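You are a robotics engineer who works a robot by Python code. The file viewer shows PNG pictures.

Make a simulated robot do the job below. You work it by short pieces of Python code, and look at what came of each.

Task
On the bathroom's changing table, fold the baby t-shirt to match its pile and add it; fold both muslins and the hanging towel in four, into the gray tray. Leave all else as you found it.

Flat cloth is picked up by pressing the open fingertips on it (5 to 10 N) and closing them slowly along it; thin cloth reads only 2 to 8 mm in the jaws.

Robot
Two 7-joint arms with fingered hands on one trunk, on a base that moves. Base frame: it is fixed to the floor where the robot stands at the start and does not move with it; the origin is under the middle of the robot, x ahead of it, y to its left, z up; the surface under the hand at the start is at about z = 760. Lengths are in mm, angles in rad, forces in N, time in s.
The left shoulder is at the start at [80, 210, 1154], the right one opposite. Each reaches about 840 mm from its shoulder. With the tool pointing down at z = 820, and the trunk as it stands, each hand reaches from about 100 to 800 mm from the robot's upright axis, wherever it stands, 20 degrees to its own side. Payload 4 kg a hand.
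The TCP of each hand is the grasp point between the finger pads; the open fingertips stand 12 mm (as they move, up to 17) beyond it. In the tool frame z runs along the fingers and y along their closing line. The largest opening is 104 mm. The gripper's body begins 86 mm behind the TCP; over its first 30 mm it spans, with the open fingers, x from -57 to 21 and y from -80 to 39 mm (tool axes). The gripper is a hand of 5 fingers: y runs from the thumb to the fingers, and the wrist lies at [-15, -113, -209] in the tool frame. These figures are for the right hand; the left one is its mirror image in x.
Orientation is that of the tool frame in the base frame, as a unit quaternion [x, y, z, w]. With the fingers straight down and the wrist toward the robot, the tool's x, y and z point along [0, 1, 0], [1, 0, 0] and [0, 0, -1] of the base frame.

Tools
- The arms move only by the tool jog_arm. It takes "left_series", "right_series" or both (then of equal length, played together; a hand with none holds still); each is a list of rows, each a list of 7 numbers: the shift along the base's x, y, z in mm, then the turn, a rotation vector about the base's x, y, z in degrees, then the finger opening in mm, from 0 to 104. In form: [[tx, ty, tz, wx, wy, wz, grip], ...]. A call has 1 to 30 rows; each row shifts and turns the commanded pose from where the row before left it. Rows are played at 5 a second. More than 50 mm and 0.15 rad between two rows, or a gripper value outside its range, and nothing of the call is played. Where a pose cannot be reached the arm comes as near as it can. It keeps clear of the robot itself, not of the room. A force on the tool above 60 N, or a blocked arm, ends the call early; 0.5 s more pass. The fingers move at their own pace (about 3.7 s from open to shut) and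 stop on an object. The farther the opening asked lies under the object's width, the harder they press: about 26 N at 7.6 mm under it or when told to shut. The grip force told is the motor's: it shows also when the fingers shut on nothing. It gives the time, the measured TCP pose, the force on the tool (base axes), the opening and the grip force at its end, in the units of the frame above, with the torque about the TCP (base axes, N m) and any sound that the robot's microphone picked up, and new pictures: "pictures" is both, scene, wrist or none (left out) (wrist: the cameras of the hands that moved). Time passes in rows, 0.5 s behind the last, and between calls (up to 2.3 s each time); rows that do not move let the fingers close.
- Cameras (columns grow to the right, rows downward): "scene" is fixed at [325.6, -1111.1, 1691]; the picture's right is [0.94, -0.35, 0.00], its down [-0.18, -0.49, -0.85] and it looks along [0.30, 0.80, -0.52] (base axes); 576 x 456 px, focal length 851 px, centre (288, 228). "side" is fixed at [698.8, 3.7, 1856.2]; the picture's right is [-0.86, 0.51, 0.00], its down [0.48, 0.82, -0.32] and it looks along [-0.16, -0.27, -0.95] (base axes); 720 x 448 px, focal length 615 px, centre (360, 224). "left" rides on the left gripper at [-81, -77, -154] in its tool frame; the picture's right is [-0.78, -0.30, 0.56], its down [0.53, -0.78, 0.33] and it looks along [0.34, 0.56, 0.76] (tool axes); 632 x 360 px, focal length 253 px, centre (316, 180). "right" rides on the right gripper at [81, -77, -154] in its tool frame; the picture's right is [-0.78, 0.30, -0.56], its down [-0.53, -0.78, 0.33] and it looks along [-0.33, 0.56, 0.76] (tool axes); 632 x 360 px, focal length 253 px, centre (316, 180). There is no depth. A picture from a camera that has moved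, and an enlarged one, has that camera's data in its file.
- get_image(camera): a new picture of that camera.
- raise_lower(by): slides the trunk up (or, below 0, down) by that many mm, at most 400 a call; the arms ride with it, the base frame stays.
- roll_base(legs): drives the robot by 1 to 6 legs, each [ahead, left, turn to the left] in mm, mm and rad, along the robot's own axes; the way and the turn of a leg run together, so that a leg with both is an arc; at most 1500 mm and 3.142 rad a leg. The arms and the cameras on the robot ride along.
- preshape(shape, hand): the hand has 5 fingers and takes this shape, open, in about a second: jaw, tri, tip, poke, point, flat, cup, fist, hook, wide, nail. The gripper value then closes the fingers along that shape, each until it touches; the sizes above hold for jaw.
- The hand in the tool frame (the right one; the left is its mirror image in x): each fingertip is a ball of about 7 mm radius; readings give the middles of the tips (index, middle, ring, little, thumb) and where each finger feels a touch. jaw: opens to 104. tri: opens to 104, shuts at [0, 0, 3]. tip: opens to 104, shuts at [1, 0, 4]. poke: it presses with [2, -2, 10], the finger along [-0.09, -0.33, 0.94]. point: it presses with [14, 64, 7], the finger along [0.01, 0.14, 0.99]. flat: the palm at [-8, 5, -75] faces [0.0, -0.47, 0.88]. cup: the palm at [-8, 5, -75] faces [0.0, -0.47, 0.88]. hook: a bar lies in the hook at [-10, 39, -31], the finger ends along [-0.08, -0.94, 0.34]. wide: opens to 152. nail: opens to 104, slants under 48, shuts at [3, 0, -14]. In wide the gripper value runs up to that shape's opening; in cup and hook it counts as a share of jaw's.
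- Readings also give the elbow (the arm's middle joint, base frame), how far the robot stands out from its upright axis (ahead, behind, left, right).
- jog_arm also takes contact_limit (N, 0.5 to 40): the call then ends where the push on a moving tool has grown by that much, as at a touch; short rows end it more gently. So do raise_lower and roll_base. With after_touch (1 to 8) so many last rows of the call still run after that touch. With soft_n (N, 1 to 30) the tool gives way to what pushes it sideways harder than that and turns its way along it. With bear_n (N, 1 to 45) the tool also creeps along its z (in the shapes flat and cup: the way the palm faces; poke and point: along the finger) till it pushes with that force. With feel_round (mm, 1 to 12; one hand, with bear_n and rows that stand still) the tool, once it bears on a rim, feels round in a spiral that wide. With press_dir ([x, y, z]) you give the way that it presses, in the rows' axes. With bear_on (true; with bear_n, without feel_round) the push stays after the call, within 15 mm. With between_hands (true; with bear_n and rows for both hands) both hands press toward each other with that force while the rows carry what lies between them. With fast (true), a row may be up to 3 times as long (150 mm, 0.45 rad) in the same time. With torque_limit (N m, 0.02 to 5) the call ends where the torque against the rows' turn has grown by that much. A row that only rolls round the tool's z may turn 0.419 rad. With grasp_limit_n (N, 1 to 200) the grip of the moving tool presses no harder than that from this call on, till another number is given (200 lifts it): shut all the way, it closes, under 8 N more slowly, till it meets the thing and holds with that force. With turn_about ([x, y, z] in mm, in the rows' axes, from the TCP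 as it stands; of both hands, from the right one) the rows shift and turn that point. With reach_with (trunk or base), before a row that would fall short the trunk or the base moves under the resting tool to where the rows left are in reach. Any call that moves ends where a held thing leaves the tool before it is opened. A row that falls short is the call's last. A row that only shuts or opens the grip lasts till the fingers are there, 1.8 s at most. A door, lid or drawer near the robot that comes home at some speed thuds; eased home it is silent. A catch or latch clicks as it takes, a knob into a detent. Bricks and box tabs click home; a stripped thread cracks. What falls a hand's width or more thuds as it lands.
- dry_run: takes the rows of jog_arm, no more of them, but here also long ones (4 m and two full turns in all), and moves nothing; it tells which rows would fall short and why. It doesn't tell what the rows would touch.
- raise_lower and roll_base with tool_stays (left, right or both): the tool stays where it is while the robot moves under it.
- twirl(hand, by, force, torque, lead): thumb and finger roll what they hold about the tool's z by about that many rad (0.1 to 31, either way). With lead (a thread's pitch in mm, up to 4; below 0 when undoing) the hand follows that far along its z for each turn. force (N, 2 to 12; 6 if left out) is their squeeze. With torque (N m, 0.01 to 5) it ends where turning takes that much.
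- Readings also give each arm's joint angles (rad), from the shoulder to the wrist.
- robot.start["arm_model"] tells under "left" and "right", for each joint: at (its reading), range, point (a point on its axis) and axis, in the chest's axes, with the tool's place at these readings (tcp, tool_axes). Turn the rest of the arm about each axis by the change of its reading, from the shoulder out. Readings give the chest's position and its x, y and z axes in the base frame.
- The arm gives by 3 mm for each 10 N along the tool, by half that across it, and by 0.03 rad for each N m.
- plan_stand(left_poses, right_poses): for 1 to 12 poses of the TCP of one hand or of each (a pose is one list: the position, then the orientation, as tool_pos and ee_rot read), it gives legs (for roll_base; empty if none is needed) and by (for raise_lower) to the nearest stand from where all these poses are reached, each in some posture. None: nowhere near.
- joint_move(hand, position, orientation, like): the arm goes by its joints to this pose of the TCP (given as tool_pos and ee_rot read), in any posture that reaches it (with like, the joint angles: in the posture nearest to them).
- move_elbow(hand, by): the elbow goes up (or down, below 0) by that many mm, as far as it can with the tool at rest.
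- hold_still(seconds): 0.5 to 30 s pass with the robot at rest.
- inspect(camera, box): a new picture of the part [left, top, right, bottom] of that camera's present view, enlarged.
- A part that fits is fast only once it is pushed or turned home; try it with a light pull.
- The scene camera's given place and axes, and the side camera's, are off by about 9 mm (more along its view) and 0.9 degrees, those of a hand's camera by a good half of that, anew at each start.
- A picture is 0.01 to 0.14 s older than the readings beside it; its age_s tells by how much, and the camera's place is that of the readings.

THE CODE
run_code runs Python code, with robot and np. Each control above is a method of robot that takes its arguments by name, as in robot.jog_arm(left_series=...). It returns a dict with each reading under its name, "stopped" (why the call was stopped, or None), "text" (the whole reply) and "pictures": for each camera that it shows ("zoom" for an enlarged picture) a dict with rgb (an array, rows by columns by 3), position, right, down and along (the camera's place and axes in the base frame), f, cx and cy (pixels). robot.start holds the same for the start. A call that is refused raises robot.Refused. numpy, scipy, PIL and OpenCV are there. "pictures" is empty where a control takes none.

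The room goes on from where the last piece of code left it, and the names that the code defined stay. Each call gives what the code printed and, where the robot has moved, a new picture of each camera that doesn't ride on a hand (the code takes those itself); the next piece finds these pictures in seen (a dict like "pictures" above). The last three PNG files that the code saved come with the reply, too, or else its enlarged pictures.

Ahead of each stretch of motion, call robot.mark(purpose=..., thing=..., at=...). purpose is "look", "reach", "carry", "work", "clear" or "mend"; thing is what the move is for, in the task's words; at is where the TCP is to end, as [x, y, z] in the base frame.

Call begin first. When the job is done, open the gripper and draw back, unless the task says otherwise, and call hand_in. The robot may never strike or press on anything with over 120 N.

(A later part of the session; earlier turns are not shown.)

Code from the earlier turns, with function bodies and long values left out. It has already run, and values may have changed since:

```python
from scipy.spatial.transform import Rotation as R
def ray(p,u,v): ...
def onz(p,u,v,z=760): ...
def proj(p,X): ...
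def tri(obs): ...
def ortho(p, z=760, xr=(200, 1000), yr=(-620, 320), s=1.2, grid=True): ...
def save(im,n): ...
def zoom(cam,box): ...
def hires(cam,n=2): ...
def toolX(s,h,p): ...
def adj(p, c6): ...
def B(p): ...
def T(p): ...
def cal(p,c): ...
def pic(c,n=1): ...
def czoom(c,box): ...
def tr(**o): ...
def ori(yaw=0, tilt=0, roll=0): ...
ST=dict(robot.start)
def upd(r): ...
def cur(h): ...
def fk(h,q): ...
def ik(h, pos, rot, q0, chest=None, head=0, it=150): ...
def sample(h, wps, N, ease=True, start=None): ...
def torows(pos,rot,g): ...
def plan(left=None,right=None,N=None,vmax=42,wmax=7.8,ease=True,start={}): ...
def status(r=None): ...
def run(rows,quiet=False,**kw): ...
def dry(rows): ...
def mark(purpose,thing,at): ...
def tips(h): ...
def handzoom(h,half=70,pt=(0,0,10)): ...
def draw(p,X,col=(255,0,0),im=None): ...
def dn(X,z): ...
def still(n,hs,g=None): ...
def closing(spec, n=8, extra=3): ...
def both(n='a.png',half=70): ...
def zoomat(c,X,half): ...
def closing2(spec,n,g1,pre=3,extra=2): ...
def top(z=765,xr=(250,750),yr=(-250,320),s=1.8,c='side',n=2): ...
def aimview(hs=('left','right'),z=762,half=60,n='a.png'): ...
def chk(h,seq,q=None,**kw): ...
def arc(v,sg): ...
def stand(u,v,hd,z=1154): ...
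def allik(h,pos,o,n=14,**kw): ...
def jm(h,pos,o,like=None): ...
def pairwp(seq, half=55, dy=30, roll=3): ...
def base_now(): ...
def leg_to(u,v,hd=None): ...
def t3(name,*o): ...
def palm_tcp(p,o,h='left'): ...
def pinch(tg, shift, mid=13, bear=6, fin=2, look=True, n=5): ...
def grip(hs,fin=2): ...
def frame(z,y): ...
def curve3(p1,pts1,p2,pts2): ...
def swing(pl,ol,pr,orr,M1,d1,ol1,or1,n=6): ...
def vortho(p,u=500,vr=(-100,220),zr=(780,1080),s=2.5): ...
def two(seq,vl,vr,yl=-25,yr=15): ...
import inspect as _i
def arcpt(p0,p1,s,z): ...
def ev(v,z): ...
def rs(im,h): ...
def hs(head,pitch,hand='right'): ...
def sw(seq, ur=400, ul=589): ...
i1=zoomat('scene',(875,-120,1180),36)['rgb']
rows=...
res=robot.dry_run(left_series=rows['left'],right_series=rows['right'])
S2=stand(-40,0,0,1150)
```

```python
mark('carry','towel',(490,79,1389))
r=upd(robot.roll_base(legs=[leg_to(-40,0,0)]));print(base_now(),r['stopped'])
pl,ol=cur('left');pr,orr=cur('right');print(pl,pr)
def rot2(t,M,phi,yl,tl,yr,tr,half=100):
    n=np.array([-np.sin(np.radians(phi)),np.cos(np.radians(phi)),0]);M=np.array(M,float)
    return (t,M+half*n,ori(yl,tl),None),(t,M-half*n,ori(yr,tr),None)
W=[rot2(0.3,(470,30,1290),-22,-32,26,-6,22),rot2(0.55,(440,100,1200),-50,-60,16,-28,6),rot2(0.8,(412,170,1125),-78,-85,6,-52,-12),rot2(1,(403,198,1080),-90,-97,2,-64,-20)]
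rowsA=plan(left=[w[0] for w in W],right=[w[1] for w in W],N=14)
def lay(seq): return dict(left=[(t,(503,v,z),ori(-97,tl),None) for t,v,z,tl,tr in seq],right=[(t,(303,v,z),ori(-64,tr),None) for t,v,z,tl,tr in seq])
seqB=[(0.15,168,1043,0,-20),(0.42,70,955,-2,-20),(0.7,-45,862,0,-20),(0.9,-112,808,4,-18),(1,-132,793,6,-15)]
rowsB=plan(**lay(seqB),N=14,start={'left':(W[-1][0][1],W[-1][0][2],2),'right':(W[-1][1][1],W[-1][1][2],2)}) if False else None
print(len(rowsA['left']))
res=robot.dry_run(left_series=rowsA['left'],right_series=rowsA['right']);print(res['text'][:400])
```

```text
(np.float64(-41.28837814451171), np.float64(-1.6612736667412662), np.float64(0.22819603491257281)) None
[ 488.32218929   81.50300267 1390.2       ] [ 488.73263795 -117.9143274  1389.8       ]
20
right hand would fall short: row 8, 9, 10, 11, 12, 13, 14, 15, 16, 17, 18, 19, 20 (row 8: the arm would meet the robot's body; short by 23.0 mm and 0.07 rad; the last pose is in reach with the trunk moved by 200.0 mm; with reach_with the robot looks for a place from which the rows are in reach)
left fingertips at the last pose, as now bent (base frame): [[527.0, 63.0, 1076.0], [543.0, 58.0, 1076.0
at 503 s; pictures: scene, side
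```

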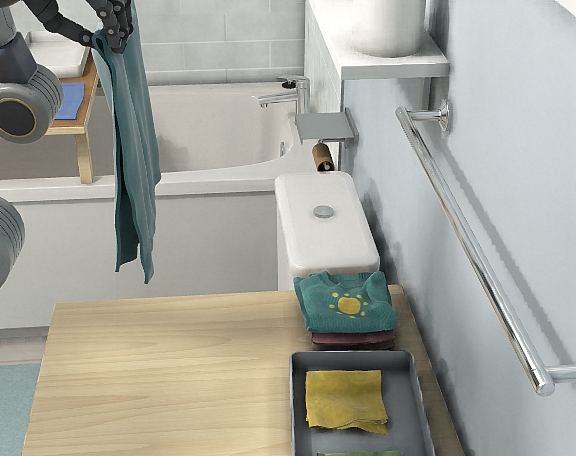

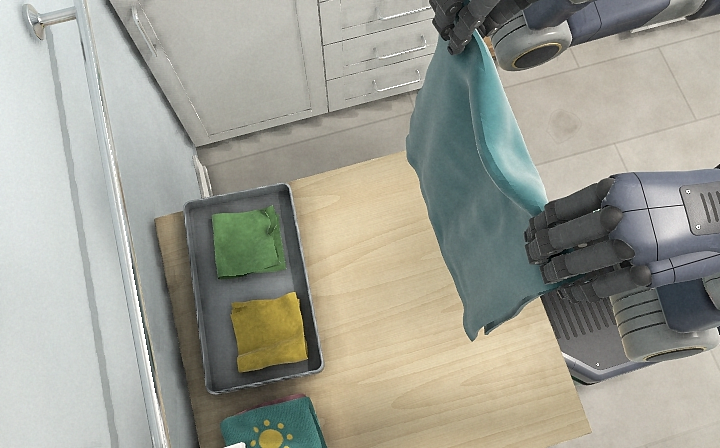

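```python
def okrows(rows):
    n=len(next(iter(rows.values())))
    kw={h+'_series':v for h,v in rows.items()}
    if n>30:
        # merge pairs of rows for the test
        kw={}
        for h,v in rows.items():
            v=np.array(v);o=[]
            for i in range(0,n,2):
                a=v[i:i+2];rv=R.identity()
                for x in a: rv=R.from_rotvec(np.radians(x[3:6]))*rv
                o.append([*map(float,a[:,:3].sum(0)),*map(float,np.degrees(rv.as_rotvec())),float(a[-1,6])])
            kw[h+'_series']=o
    t=robot.dry_run(**kw)['text'];return 'every row is in reach' in t,t[:260]
def full(trr,yr,v0=185):
    Wl=[];Wr=[]
    for t,M,phi,yl,tl,yR,tR in [(0.2,(490,5,1230),-8,-19,30,4,30),(0.36,(460,60,1110),-35,-45,20,-18,(30+trr)/2),(0.5,(418,150,1080),-72,-80,8,yr+14,trr+3),(0.58,(403,v0,1070),-90,-97,2,yr,trr),
                           (0.66,(403,v0-30,1035),-90,-97,0,yr,trr),(0.78,(403,v0-125,952),-90,-97,0,yr,trr),(0.9,(403,v0-240,858),-90,-97,0,yr,trr),(1,(403,v0-322,795),-90,-97,5,yr,trr)]:
        a,b=rot2(t,M,phi,yl,tl,yR,tR);Wl.append(a);Wr.append(b)
    return Wl,Wr
for trr,yr in [(10,-60),(0,-60),(-10,-60),(10,-70)]:
    Wl,Wr=full(trr,yr)
    rows=plan(left=Wl,right=Wr,N=26)
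    print(trr,yr,len(rows['left']),okrows(rows))
```

```text
10 -60 44 (False, 'left hand would fall short: row 12, 13 (row 12: the arm would meet the other arm; short by 5.0 mm and 0.105 rad; another posture of the arm reaches the last pose; with reach_with the robot looks for a place from which the rows are in reach)\nright hand would fa')
0 -60 44 (False, 'right hand would fall short: row 12, 13 (row 12: the arm would meet the other arm; short by 21.0 mm and 0.07 rad; another posture of the arm reaches the last pose; with reach_with the robot looks for a place from which the rows are in reach)\nleft fingertips at')
-10 -60 44 (True, 'every row is in reach\nleft fingertips at the last pose, as now bent (base frame): [[447.0, -262.0, 792.0], [463.0, -267.0, 792.0], [480.0, -269.0, 796.0], [495.0, -273.0, 807.0], [458.0, -249.0, 793.0]]\nright fingertips at the last pose, as now bent (base fram')
10 -70 46 (True, 'every row is in reach\nleft fingertips at the last pose, as now bent (base frame): [[447.0, -262.0, 792.0], [463.0, -267.0, 792.0], [480.0, -269.0, 796.0], [495.0, -274.0, 807.0], [457.0, -249.0, 793.0]]\nright fingertips at the last pose, as now bent (base fram')
at 508 s; pictures: scene, side
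```

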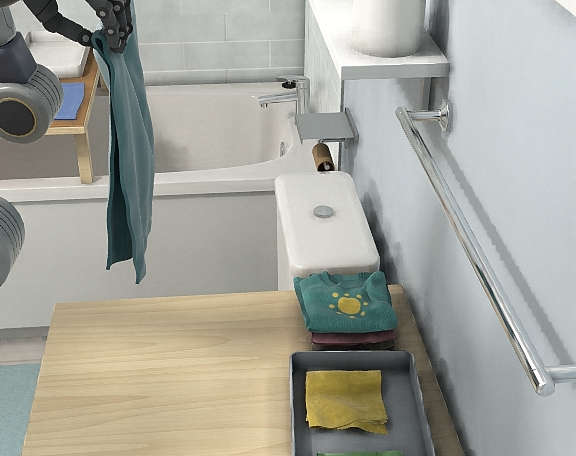

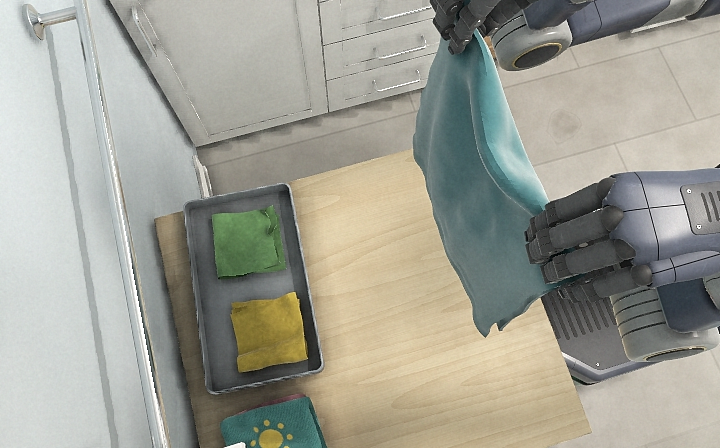

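```python
trr,yr=-12,-62
W=[rot2(*a) for a in [(0.32,(490,5,1230),-8,-19,30,4,30),(0.6,(460,60,1110),-35,-45,20,-18,9),(0.86,(418,150,1080),-72,-80,8,yr+14,trr+3),(1,(403,185,1072),-90,-97,2,yr,trr)]]
rows=plan(left=[w[0] for w in W],right=[w[1] for w in W],N=16)
ok,t=okrows(rows);print(len(rows['left']),ok,t)
if ok:
    mark('work','towel',(503,185,1072))
    r=run(rows)
    r=upd(robot.hold_still(seconds=1))
    save(zoomat('scene',(403,185,920),130)['rgb'],'a.png');save(np.vstack([pic('left')['rgb'],pic('right')['rgb']]),'b.png')
```

```text
23 True every row is in reach
left fingertips at the last pose, as now bent (base frame): [[524.0, 51.0, 1068.0], [540.0, 46.0, 1068.0], [556.0, 44.0, 1073.0], [571.0, 39.0, 1084.0], [534.0, 64.0, 1070.0]]
right fingertips at the last pose, as now bent (base frame): [
  left joints allow a turn about the tool's z of: [0.175, 0.0]
  right joints allow a turn about the tool's z of: [0.0, -3.142]
left [ 503.5  185.5 1071.5] y [-0.12 -0.99  0.04] z [-0.01 -0.04 -1.  ] F [0.2 0.4 0.3] w 5.7 gf 11.8 q [ 0.41  1.22 -0.48  1.02  1.31 -2.02 -1.24] elb [ 285.  328. 1107.]
right [ 304.6  185.6 1070.8] y [ 0.46 -0.86 -0.2 ] z [-0.09  0.18 -0.98] F [ 0.3 -0.1 -0.3] w 4.1 gf 5.7 q [-1.56  1.46  1.06  1.03 -1.67 -1.96  1.54] elb [  21.   86. 1186.]
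at 517 s; pictures: scene, side, a.png, b.png
```

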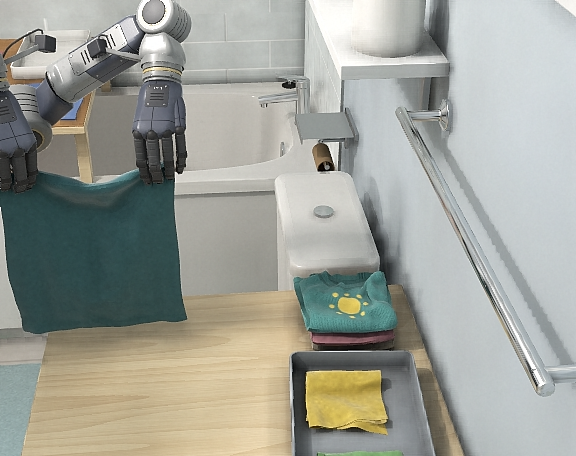

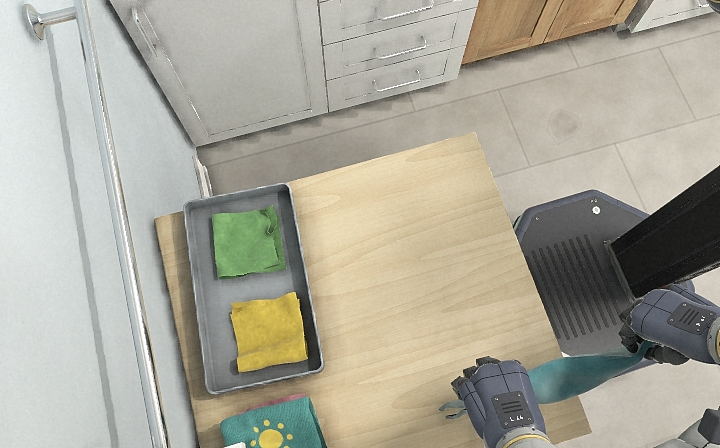

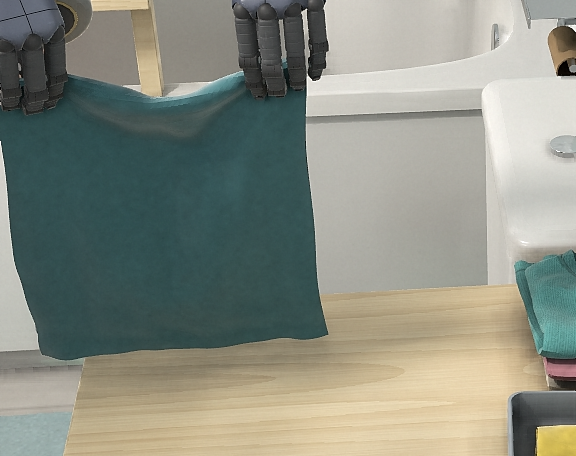

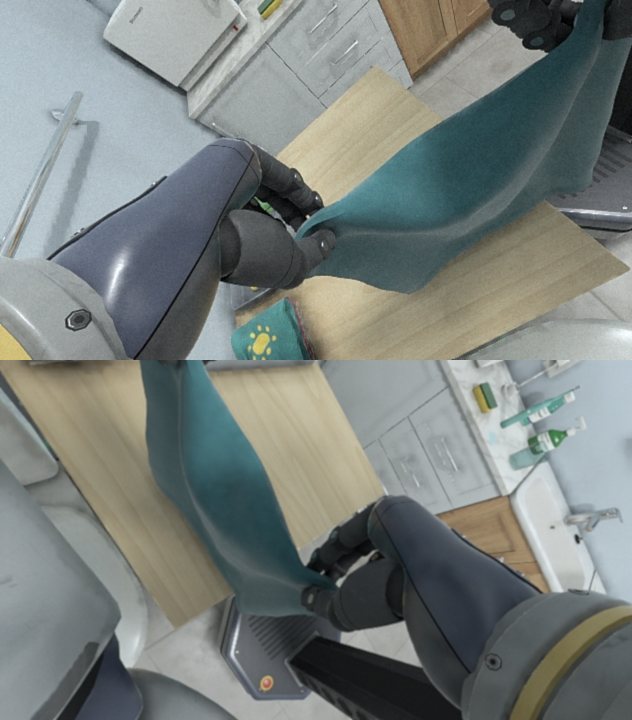

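```python
pz=zoomat('scene',(403,185,920),130)
def onv(p,u,v,vv):
    a=onz(p,u,v,760);b=onz(p,u,v,1000);return a+(b-a)*(vv-a[1])/(b[1]-a[1])
for uv in [(42,355),(328,334),(15,262),(315,250),(2,145),(306,130)]: print(onv(pz,*uv,180).round(0))
def lay(seq,du=0): return dict(left=[(t,(503+du,v,z),ori(-97,tl),None) for t,v,z,tl,tr in seq],right=[(t,(303+du,v,z),ori(-62,tr),None) for t,v,z,tl,tr in seq])
seqB=[(0.15,155,1038,0,-13),(0.42,60,952,-2,-14),(0.7,-55,860,0,-14),(0.9,-120,808,4,-12),(1,-138,793,6,-10)]
rows=plan(**lay(seqB),N=15);print(okrows(rows))
```

```text
[264. 180. 785.]
[539. 180. 790.]
[257. 180. 895.]
[532. 180. 890.]
[ 266.  180. 1020.]
[ 532.  180. 1021.]
(True, 'every row is in reach\nleft fingertips at the last pose, as now bent (base frame): [[446.0, -264.0, 790.0], [463.0, -267.0, 791.0], [480.0, -268.0, 794.0], [494.0, -275.0, 806.0], [455.0, -249.0, 792.0]]\nright fingertips at the last pose, as now bent (base fram')
at 517 s; pictures: scene, side, 1543_zoom.png
```

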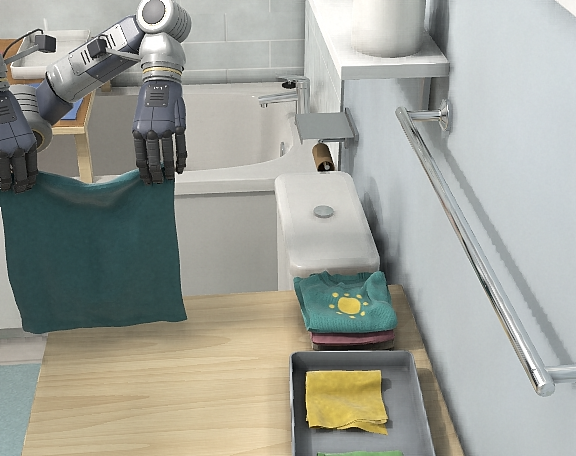

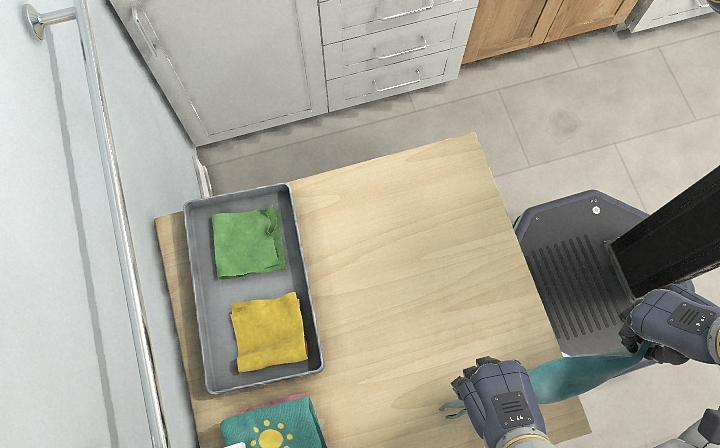

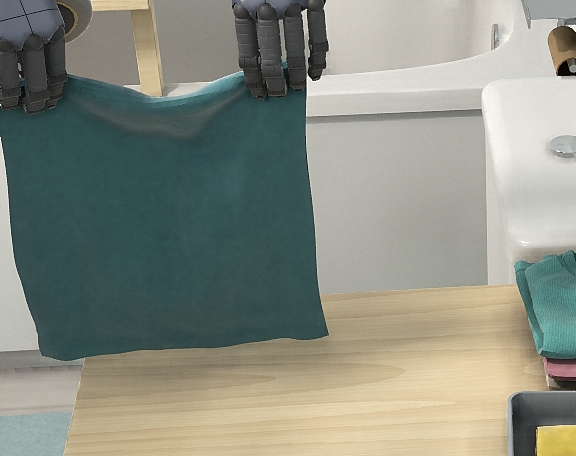

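```python
rows=plan(**lay(seqB,8),N=15);ok,t=okrows(rows)
if ok:
    mark('work','towel',(511,-138,793))
    r=run(rows)
    save(zoomat('scene',(403,20,780),130)['rgb'],'a.png');save(top(768,(230,620),(-220,230),1.8),'b.png');save(np.vstack([pic('left')['rgb'],pic('right')['rgb']]),'c.png')
else: print(t)
```

```text
left joints allow a turn about the tool's z of: [0.0, -2.094]
  right joints allow a turn about the tool's z of: [2.793, -2.618]
left [ 510.5 -138.2  792.5] y [-0.12 -0.99  0.1 ] z [-0.01 -0.1  -0.99] F [-1.1 -0.2  0.4] w 5.7 gf 11.6 q [-0.38  1.12 -0.6   0.09  1.4  -1.09 -1.62] elb [ 285.  123. 1084.]
right [ 310.5 -139.1  793.4] y [ 0.46 -0.87 -0.18] z [-0.09  0.16 -0.98] F [-0.3  0.3  0.5] w 0.6 gf 0.9 q [-1.79  0.8   1.94  1.83 -1.11 -1.21  0.94] elb [ -29.    0. 1026.]
at 522 s; pictures: scene, side, a.png, b.png, c.png
```

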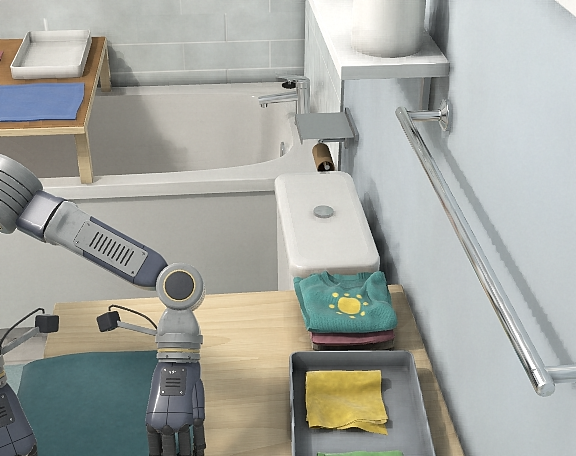

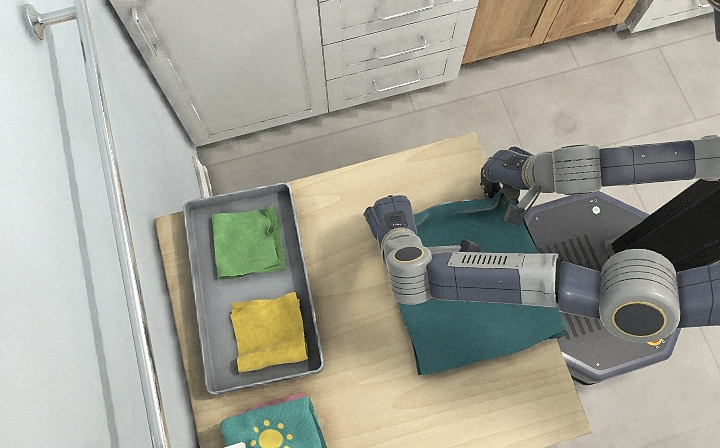

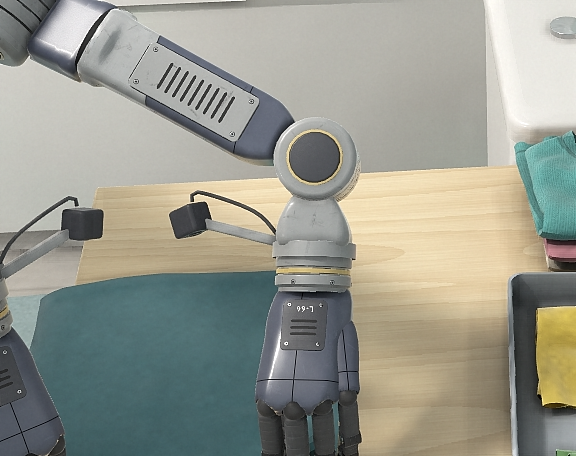

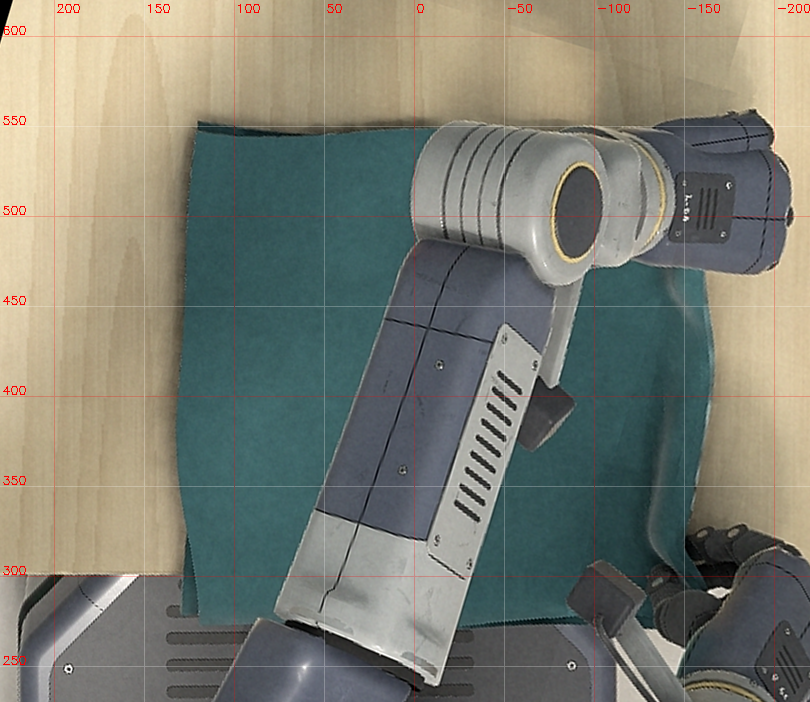

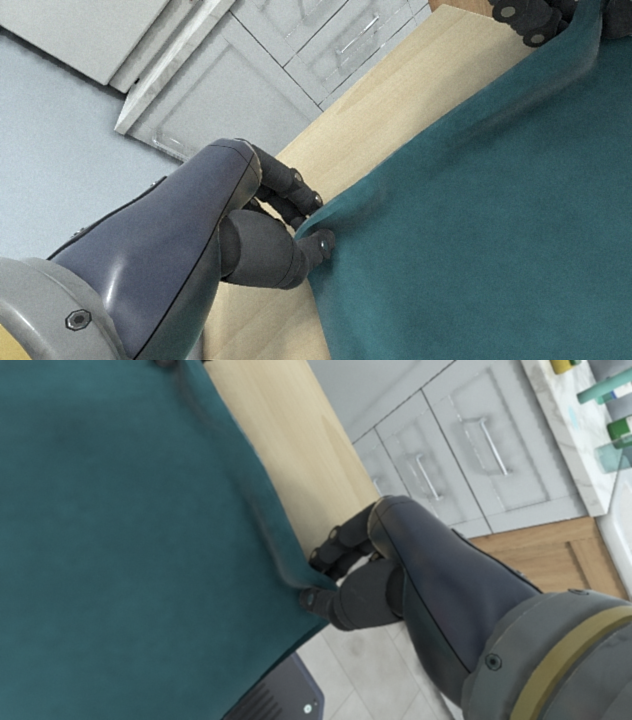

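```python
rows=plan(left=[(0.2,(511,-142,785),ori(-95,12),2),(0.5,(511,-150,786),ori(-92,16),22),(0.8,(509,-188,787),ori(-85,22),24),(1,(500,-190,820),ori(-78,25),28)],
          right=[(0.2,(311,-143,785),ori(-62,-8),2),(0.5,(313,-151,784),ori(-62,-4),22),(0.8,(316,-190,783),ori(-58,0),24),(1,(322,-195,820),ori(-48,6),28)],N=12,ease=False)
ok,t=okrows(rows);print(ok,t)
if ok:
    mark('clear','towel',(500,-190,820))
    r=run(rows)
    save(top(768,(230,620),(-220,230),1.8),'b.png');save(np.vstack([pic('left')['rgb'],pic('right')['rgb']]),'c.png')
```

```text
True every row is in reach
left fingertips at the last pose, as now bent (base frame): [[435.0, -316.0, 822.0], [452.0, -314.0, 822.0], [468.0, -308.0, 822.0], [484.0, -307.0, 834.0], [438.0, -300.0, 818.0]]
right fingertips at the last pose, as now bent (base fram
  left joints allow a turn about the tool's z of: [0.524, -2.618]
  right joints allow a turn about the tool's z of: [3.142, -0.175]
left [ 499.8 -189.6  821. ] y [ 0.19 -0.89  0.42] z [ 0.09 -0.41 -0.91] F [-1.3  0.8 -0.3] w 26.5 gf 0.0 q [-0.26  0.76 -0.52  0.68  1.41 -0.79 -1.33] elb [ 227.  170. 1000.]
right [ 322.1 -195.   819.8] y [ 0.67 -0.74  0.11] z [ 0.07 -0.08 -0.99] F [-2.2  0.2  0.7] w 26.0 gf 0.2 q [-1.75  1.07  2.23  1.97 -1.22 -0.57  0.58] elb [ -26.   51. 1095.]
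at 524 s; pictures: scene, side, b.png, c.png
```

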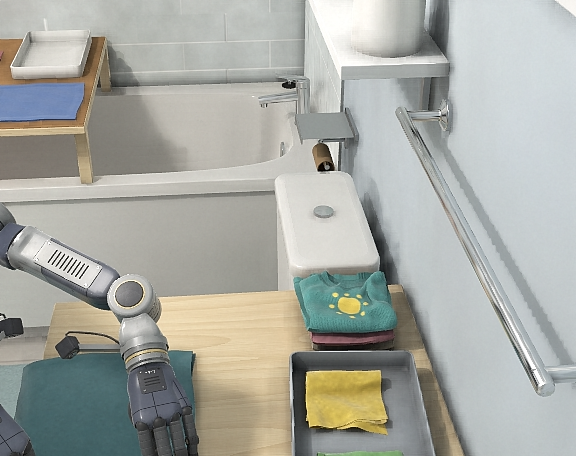

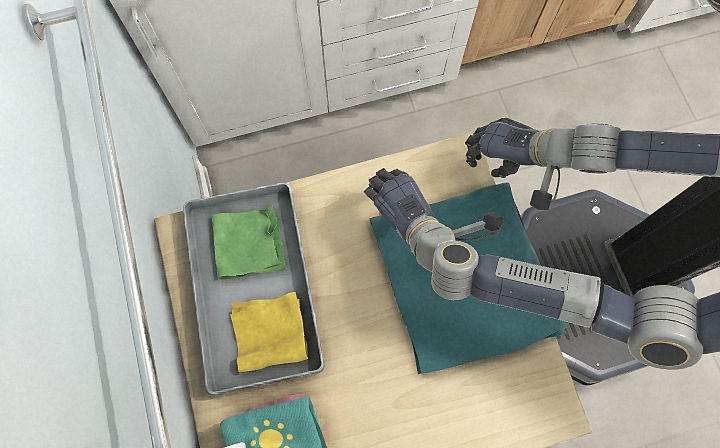

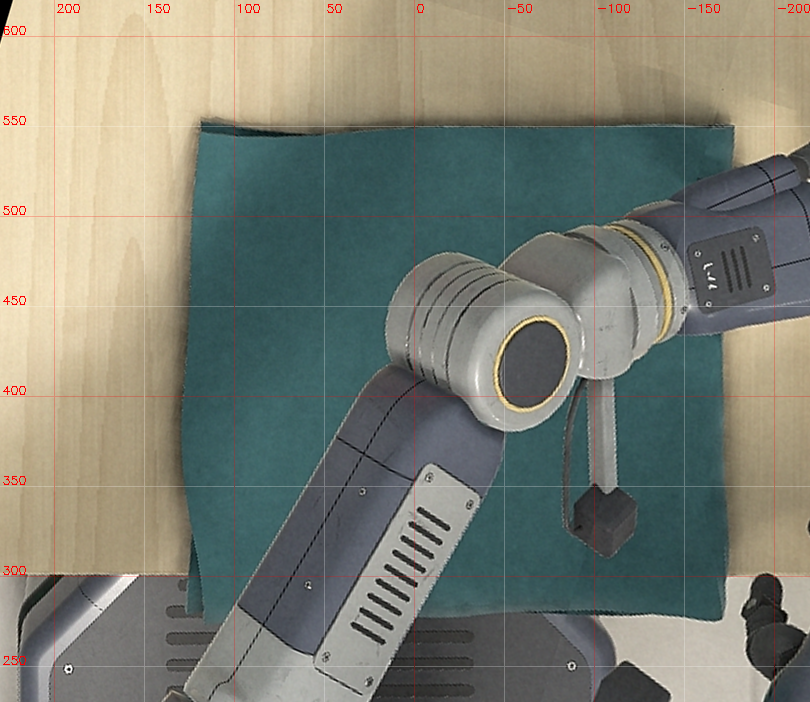

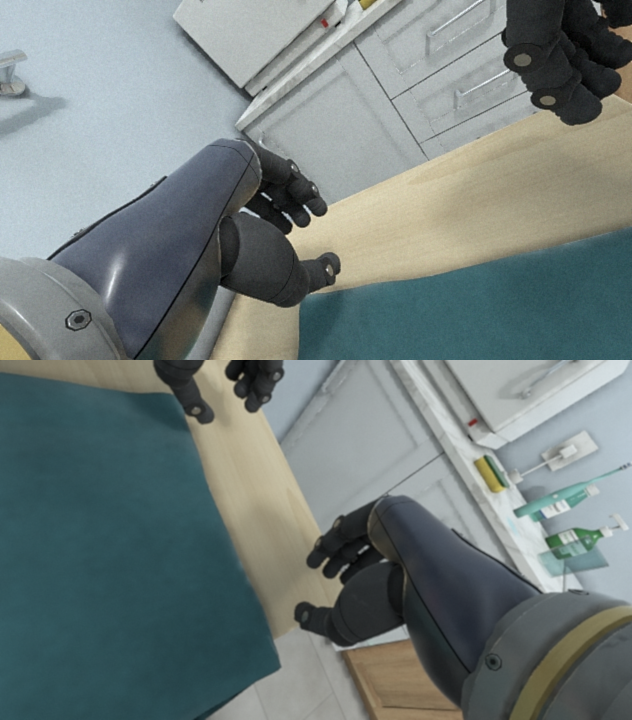

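```python
Lp=[(0.3,(450,-60,870),ori(-55,25),40),(0.75,(310,80,850),ori(-22,30),53),(1,(276,92,795),ori(-15,36),53)]
Rp=[(0.3,(345,-215,860),ori(-25,14),40),(0.75,(300,-160,850),ori(8,30),53),(1,(276,-141,795),ori(15,36),53)]
rows=plan(left=Lp,right=Rp,N=14)
print(len(rows['left']),okrows(rows))
chk('right',[((320,-190,880),ori(0,25))],[0.1,-0.3,-0.3,2.1,-0.3,-0.7,0.4],**stand(*base_now(),1229))
```

```text
17 (False, 'right hand would fall short: row 9, 10, 11, 12, 13, 14, 15, 16, 17 (row 9: joint 3 at its end (1 is at the shoulder); short by 10.0 mm and 0.07 rad; another posture of the arm reaches the last pose; with reach_with the robot looks for a place from which the ro')
right (320, -190, 880) [-0.03 -0.7  -0.01  2.23 -0.09 -0.45  0.1 ] err 0.0 m 0.33 [-171. -218. 1013.] [ 129. -205. 1022.]
at 524 s; pictures: scene, side
```

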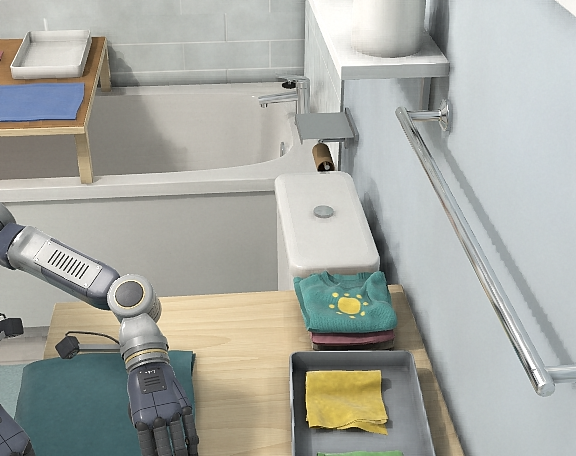

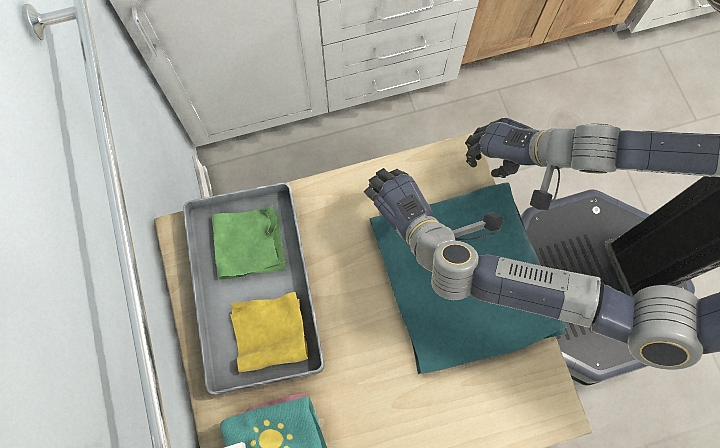

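```python
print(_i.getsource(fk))
S3=stand(*base_now(),1229)
q0=np.array(ST['right_joint angles'])
qa,e,m,PP=ik('right',(350,-215,875),ori(-35,12),q0,**S3);print(qa.round(2),e,m)
qb,e,m,PP=ik('right',(290,-150,860),ori(12,30),[0,-0.7,0,2.2,-0.2,-0.4,0.2],**S3);print(qb.round(2),e,m)
for s in np.linspace(0,1,9):
    out=fk('right',qa+(qb-qa)*s,**S3);print([np.round(x,0) if not hasattr(x,'as_quat') and np.ndim(x)==1 else '' for x in out])
```

```text
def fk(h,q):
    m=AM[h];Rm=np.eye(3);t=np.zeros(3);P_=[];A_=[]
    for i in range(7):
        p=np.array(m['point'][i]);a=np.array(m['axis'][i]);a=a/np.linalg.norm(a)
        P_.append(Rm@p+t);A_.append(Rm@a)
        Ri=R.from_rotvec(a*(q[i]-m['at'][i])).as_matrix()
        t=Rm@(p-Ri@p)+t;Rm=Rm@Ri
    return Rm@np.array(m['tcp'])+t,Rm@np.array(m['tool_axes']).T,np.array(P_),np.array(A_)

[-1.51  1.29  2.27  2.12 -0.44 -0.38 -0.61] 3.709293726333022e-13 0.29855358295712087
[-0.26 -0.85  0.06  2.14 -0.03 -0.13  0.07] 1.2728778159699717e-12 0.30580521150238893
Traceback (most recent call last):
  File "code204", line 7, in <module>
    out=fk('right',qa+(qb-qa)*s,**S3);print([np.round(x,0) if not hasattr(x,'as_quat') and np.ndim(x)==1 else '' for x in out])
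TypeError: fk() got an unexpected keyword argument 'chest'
at 524 s; pictures: none, as the robot has not moved
```

```python
bu,bv,bh=base_now();ch=np.array([bu,bv,1229.])
def pathq(qa,qb,h='right'):
    for s in np.linspace(0,1,9):
        p,Rm,PP,_=fk(h,qa+(qb-qa)*s);print(round(s,2),(p+ch).round(0),'z',Rm[:,2].round(2),'elb',(PP[3]+ch).round(0),'wr',(PP[5]+ch).round(0))
pathq(qa,qb)
print();pathq(q0,qb)
```

```text
0.0 [ 349. -217.  875.] z [ 0.17 -0.12 -0.98] elb [  40.   82. 1159.] wr [ 214. -140. 1056.]
0.12 [ 419. -325.  978.] z [ 0.43 -0.37 -0.82] elb [  75.   48. 1081.] wr [ 250. -197. 1087.]
0.25 [ 452. -379. 1087.] z [ 0.6  -0.54 -0.59] elb [  94.   -9. 1014.] wr [ 266. -233. 1117.]
0.38 [ 469. -378. 1163.] z [ 0.72 -0.59 -0.36] elb [ 90. -80. 964.] wr [ 270. -249. 1135.]
0.5 [ 482. -340. 1182.] z [ 0.82 -0.52 -0.24] elb [  60. -153.  935.] wr [ 267. -252. 1130.]
0.62 [ 484. -291. 1139.] z [ 0.88 -0.39 -0.28] elb [   7. -216.  930.] wr [ 252. -248. 1101.]
0.75 [ 458. -246. 1048.] z [ 0.86 -0.25 -0.45] elb [ -60. -259.  949.] wr [ 220. -243. 1058.]
0.88 [ 392. -204.  943.] z [ 0.72 -0.09 -0.68] elb [-131. -278.  988.] wr [ 165. -232. 1014.]
1.0 [ 289. -151.  860.] z [ 0.49  0.1  -0.87] elb [-194. -271. 1045.] wr [  94. -207.  984.]

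0.0 [ 321. -195.  822.] z [ 0.08 -0.08 -0.99] elb [ -27.   52. 1096.] wr [ 218. -105. 1018.]
0.12 [ 423. -274.  921.] z [ 0.4  -0.23 -0.89] elb [  20.   16. 1032.] wr [ 264. -157. 1055.]
0.25 [ 477. -322. 1024.] z [ 0.62 -0.37 -0.69] elb [ 50. -41. 982.] wr [ 285. -195. 1088.]
0.38 [ 499. -327. 1097.] z [ 0.75 -0.42 -0.51] elb [  55. -110.  947.] wr [ 288. -218. 1105.]
0.5 [ 504. -303. 1116.] z [ 0.83 -0.39 -0.41] elb [  35. -179.  931.] wr [ 278. -229. 1100.]
0.62 [ 492. -269. 1079.] z [ 0.85 -0.3  -0.43] elb [  -9. -237.  934.] wr [ 256. -235. 1076.]
0.75 [ 453. -236. 1004.] z [ 0.8  -0.19 -0.56] elb [ -69. -274.  955.] wr [ 217. -237. 1040.]
0.88 [ 382. -200.  921.] z [ 0.68 -0.07 -0.73] elb [-134. -286.  994.] wr [ 161. -230. 1005.]
1.0 [ 289. -151.  860.] z [ 0.49  0.1  -0.87] elb [-194. -271. 1045.] wr [  94. -207.  984.]
at 524 s; pictures: none, as the robot has not moved
```

```python
mark('reach','towel',(278,92,800))
Lp=[(0.3,(450,-60,870),ori(-55,25),40),(0.78,(305,82,845),ori(-20,31),53),(1,(277,92,800),ori(-15,36),53)]
rows=plan(left=Lp,right=[(0.4,(350,-215,872),ori(-38,12),53),(1,(350,-215,875),ori(-35,12),53)],N=12)
ok,t=okrows(rows);print(ok,t)
if ok:
    r=run(rows)
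    mark('reach','towel',(278,-141,830))
    try:
        jm('right',(278,-141,830),ori(15,33),like=[-0.1,-0.8,0,2.1,-0.3,0,0.3])
    except robot.Refused as e: print(e)
    both('a.png',110)
```

```text
True every row is in reach
left fingertips at the last pose, as now bent (base frame): [[306.0, 8.0, 809.0], [314.0, 23.0, 808.0], [321.0, 38.0, 812.0], [323.0, 55.0, 823.0], [279.0, 30.0, 785.0]]
right fingertips at the last pose, as now bent (base frame): [[308.0
  left joints allow a turn about the tool's z of: [3.665, -1.745]
  right joints allow a turn about the tool's z of: [0.175, -2.269]
left [276.7  92.4 799.7] y [ 0.78 -0.21  0.59] z [ 0.57 -0.15 -0.81] F [-0.5 -0.9  1.5] w 51.8 gf 0.1 q [-0.58 -0.75 -0.08  1.84  1.12  0.41 -1.03] elb [-147.  330. 1023.]
right [ 350.1 -214.5  875.6] y [ 0.8  -0.56  0.2 ] z [ 0.17 -0.12 -0.98] F [-1.  -1.1  0.2] w 51.2 gf 0.0 q [-1.7   1.07  2.17  2.12 -0.76 -0.55 -0.08] elb [ -13.   53. 1095.]
left [276.5  91.8 800.4] y [ 0.78 -0.21  0.59] z [ 0.57 -0.15 -0.81] F [-0.8 -0.8  0.4] w 51.8 gf 0.0 q [-0.57 -0.75 -0.08  1.84  1.13  0.4  -1.04] elb [-147.  328. 1022.]
right [ 277.7 -141.2  830. ] y [0.81 0.22 0.55] z [ 0.53  0.14 -0.84] F [-1.2 -1.  -0.6] w 51.2 gf 0.0 q [-0.27 -0.86  0.04  2.01 -0.34  0.08  0.36] elb [-195. -275. 1048.]
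at 535 s; pictures: scene, side, a.png
```

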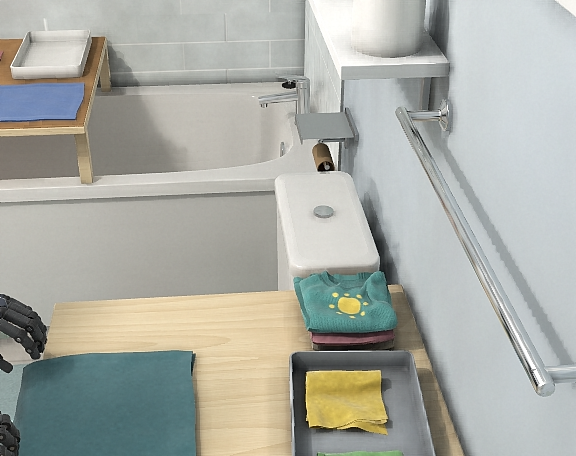

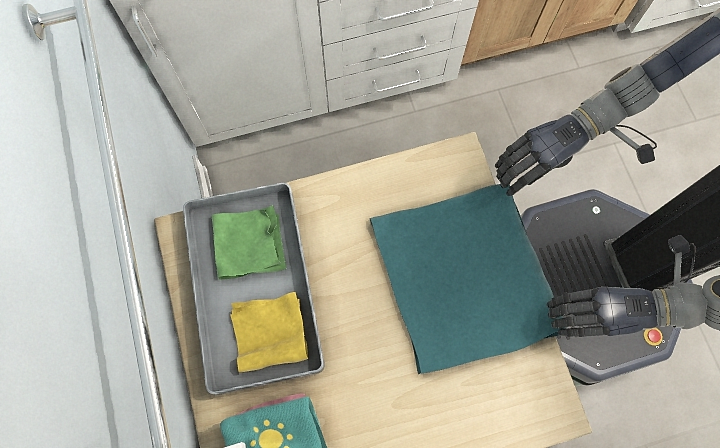

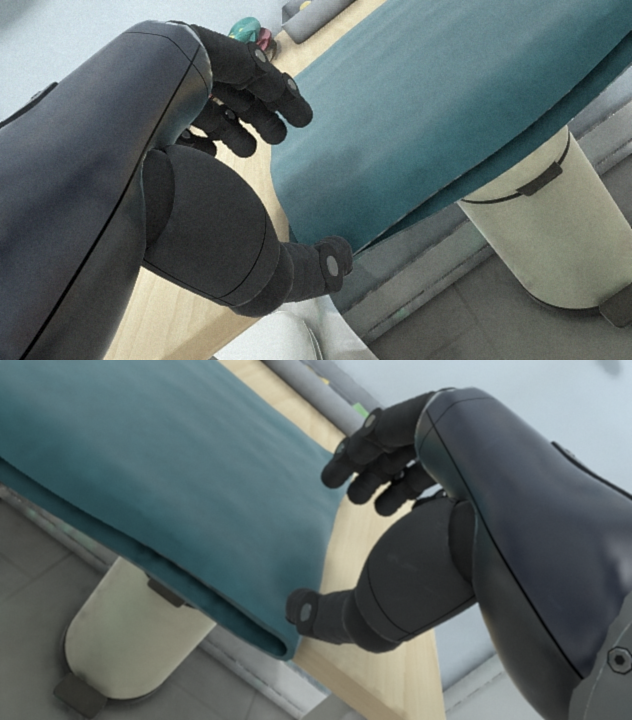

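```python
mark('reach','towel',(310,86,756))
rows=plan(left=[(0.6,(274,95,758),ori(-15,41),58),(1,(310,86,756),ori(-15,41),58)],right=[(0.6,(274,-144,758),ori(15,41),58),(1,(310,-135,756),ori(15,41),58)],N=7)
ok,t=okrows(rows);print(ok,t)
if ok:
    r=run(rows)
    print(tips('left').round(0),tips('right').round(0))
    both('a.png',60)
```

```text
True every row is in reach
left fingertips at the last pose, as now bent (base frame): [[345.0, -10.0, 774.0], [353.0, 5.0, 774.0], [359.0, 22.0, 777.0], [361.0, 38.0, 788.0], [303.0, 21.0, 730.0]]
right fingertips at the last pose, as now bent (base frame): [[297.
  left joints allow a turn about the tool's z of: [1.396, -2.793]
  right joints allow a turn about the tool's z of: [0.524, -1.745]
left [311.6  85.2 755.1] y [ 0.73 -0.2   0.65] z [ 0.63 -0.17 -0.76] F [-1.8 -0.9  2. ] w 57.3 gf 0.1 q [-0.76 -0.57  0.02  1.56  0.99  0.57 -0.78] elb [-93. 333. 988.]
right [ 310.6 -134.6  755.9] y [0.73 0.2  0.65] z [ 0.63  0.17 -0.76] F [-2.1 -0.2 -0.6] w 57.5 gf 0.1 q [-0.14 -0.63  0.02  1.58 -0.33  0.43  0.28] elb [-155. -239.  999.]
[[339.  71. 776.]
 [343.  88. 776.]
 [345. 105. 778.]
 [344. 121. 789.]
 [287.  91. 728.]] [[ 336. -121.  776.]
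 [ 342. -138.  775.]
 [ 345. -155.  779.]
 [ 342. -170.  790.]
 [ 286. -141.  730.]]
at 537 s; pictures: scene, side, a.png
```

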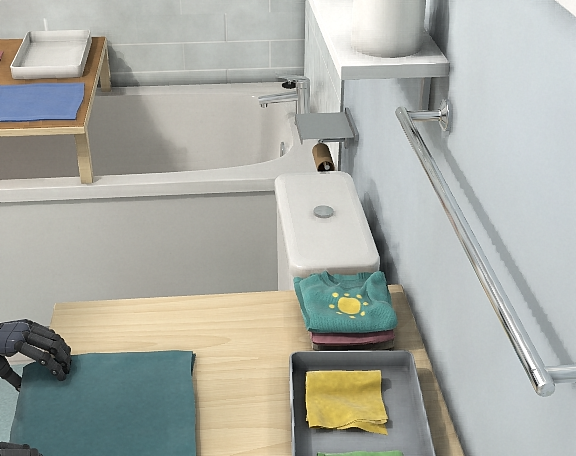

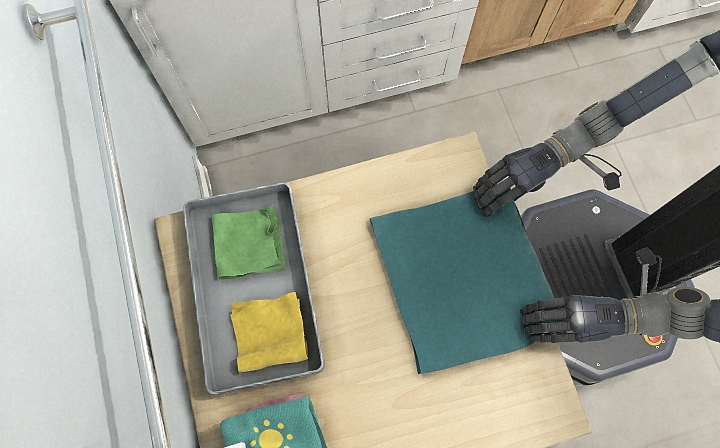

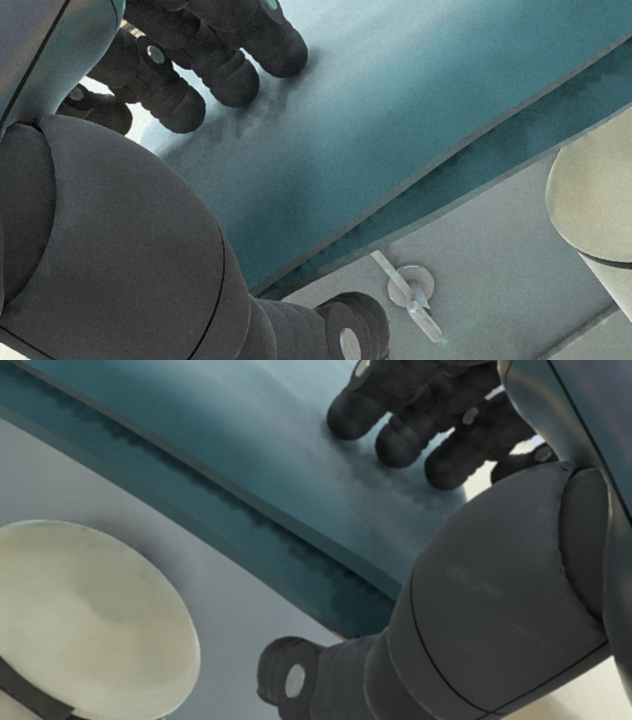

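```python
print(cur('left'), cur('right'))
print(tips('left')); print(tips('right'))
print(base_now())
```

```text
(array([311.57848708,  85.19945064, 755.1       ]), Rotation.from_matrix(array([[ 2.60307438e-01,  7.31347105e-01,  6.30374055e-01],
                            [ 9.65525642e-01, -1.96819494e-01, -1.70359390e-01],
                            [-5.21944152e-04,  6.52988130e-01, -7.57367962e-01]]))) (array([ 310.6014898 , -134.63270232,  755.9       ]), Rotation.from_matrix(array([[-2.59819369e-01,  7.31728609e-01,  6.30132636e-01],
                            [ 9.65657067e-01,  1.96493014e-01,  1.69990956e-01],
                            [ 5.70584849e-04,  6.52658975e-01, -7.57651593e-01]])))
[[338.82467028  71.44360631 775.72237251]
 [343.0304926   87.91658807 775.51760302]
 [345.13343235 104.95820771 778.45202703]
 [343.5801034  121.02176509 788.86208436]
 [286.85704658  91.33196146 728.12700071]]
[[ 336.30513852 -120.68695652  776.05089617]
 [ 342.46527807 -137.77281788  775.36095248]
 [ 344.62272356 -154.5919228   778.92509873]
 [ 341.97185463 -169.60264203  790.24681248]
 [ 285.65121442 -141.43433685  730.45532421]]
(np.float64(-41.07034114131644), np.float64(-1.710870695257357), np.float64(0.22819603491257281))
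at 537 s; pictures: none, as the robot has not moved
```

```python
save(top(765,(220,960),(-330,330),1.3),'a.png')
both('b.png',90)
p=pic('scene',2);save(p['rgb'],'c.png')
```

```text
at 537 s; pictures: a.png, b.png, c.png
```

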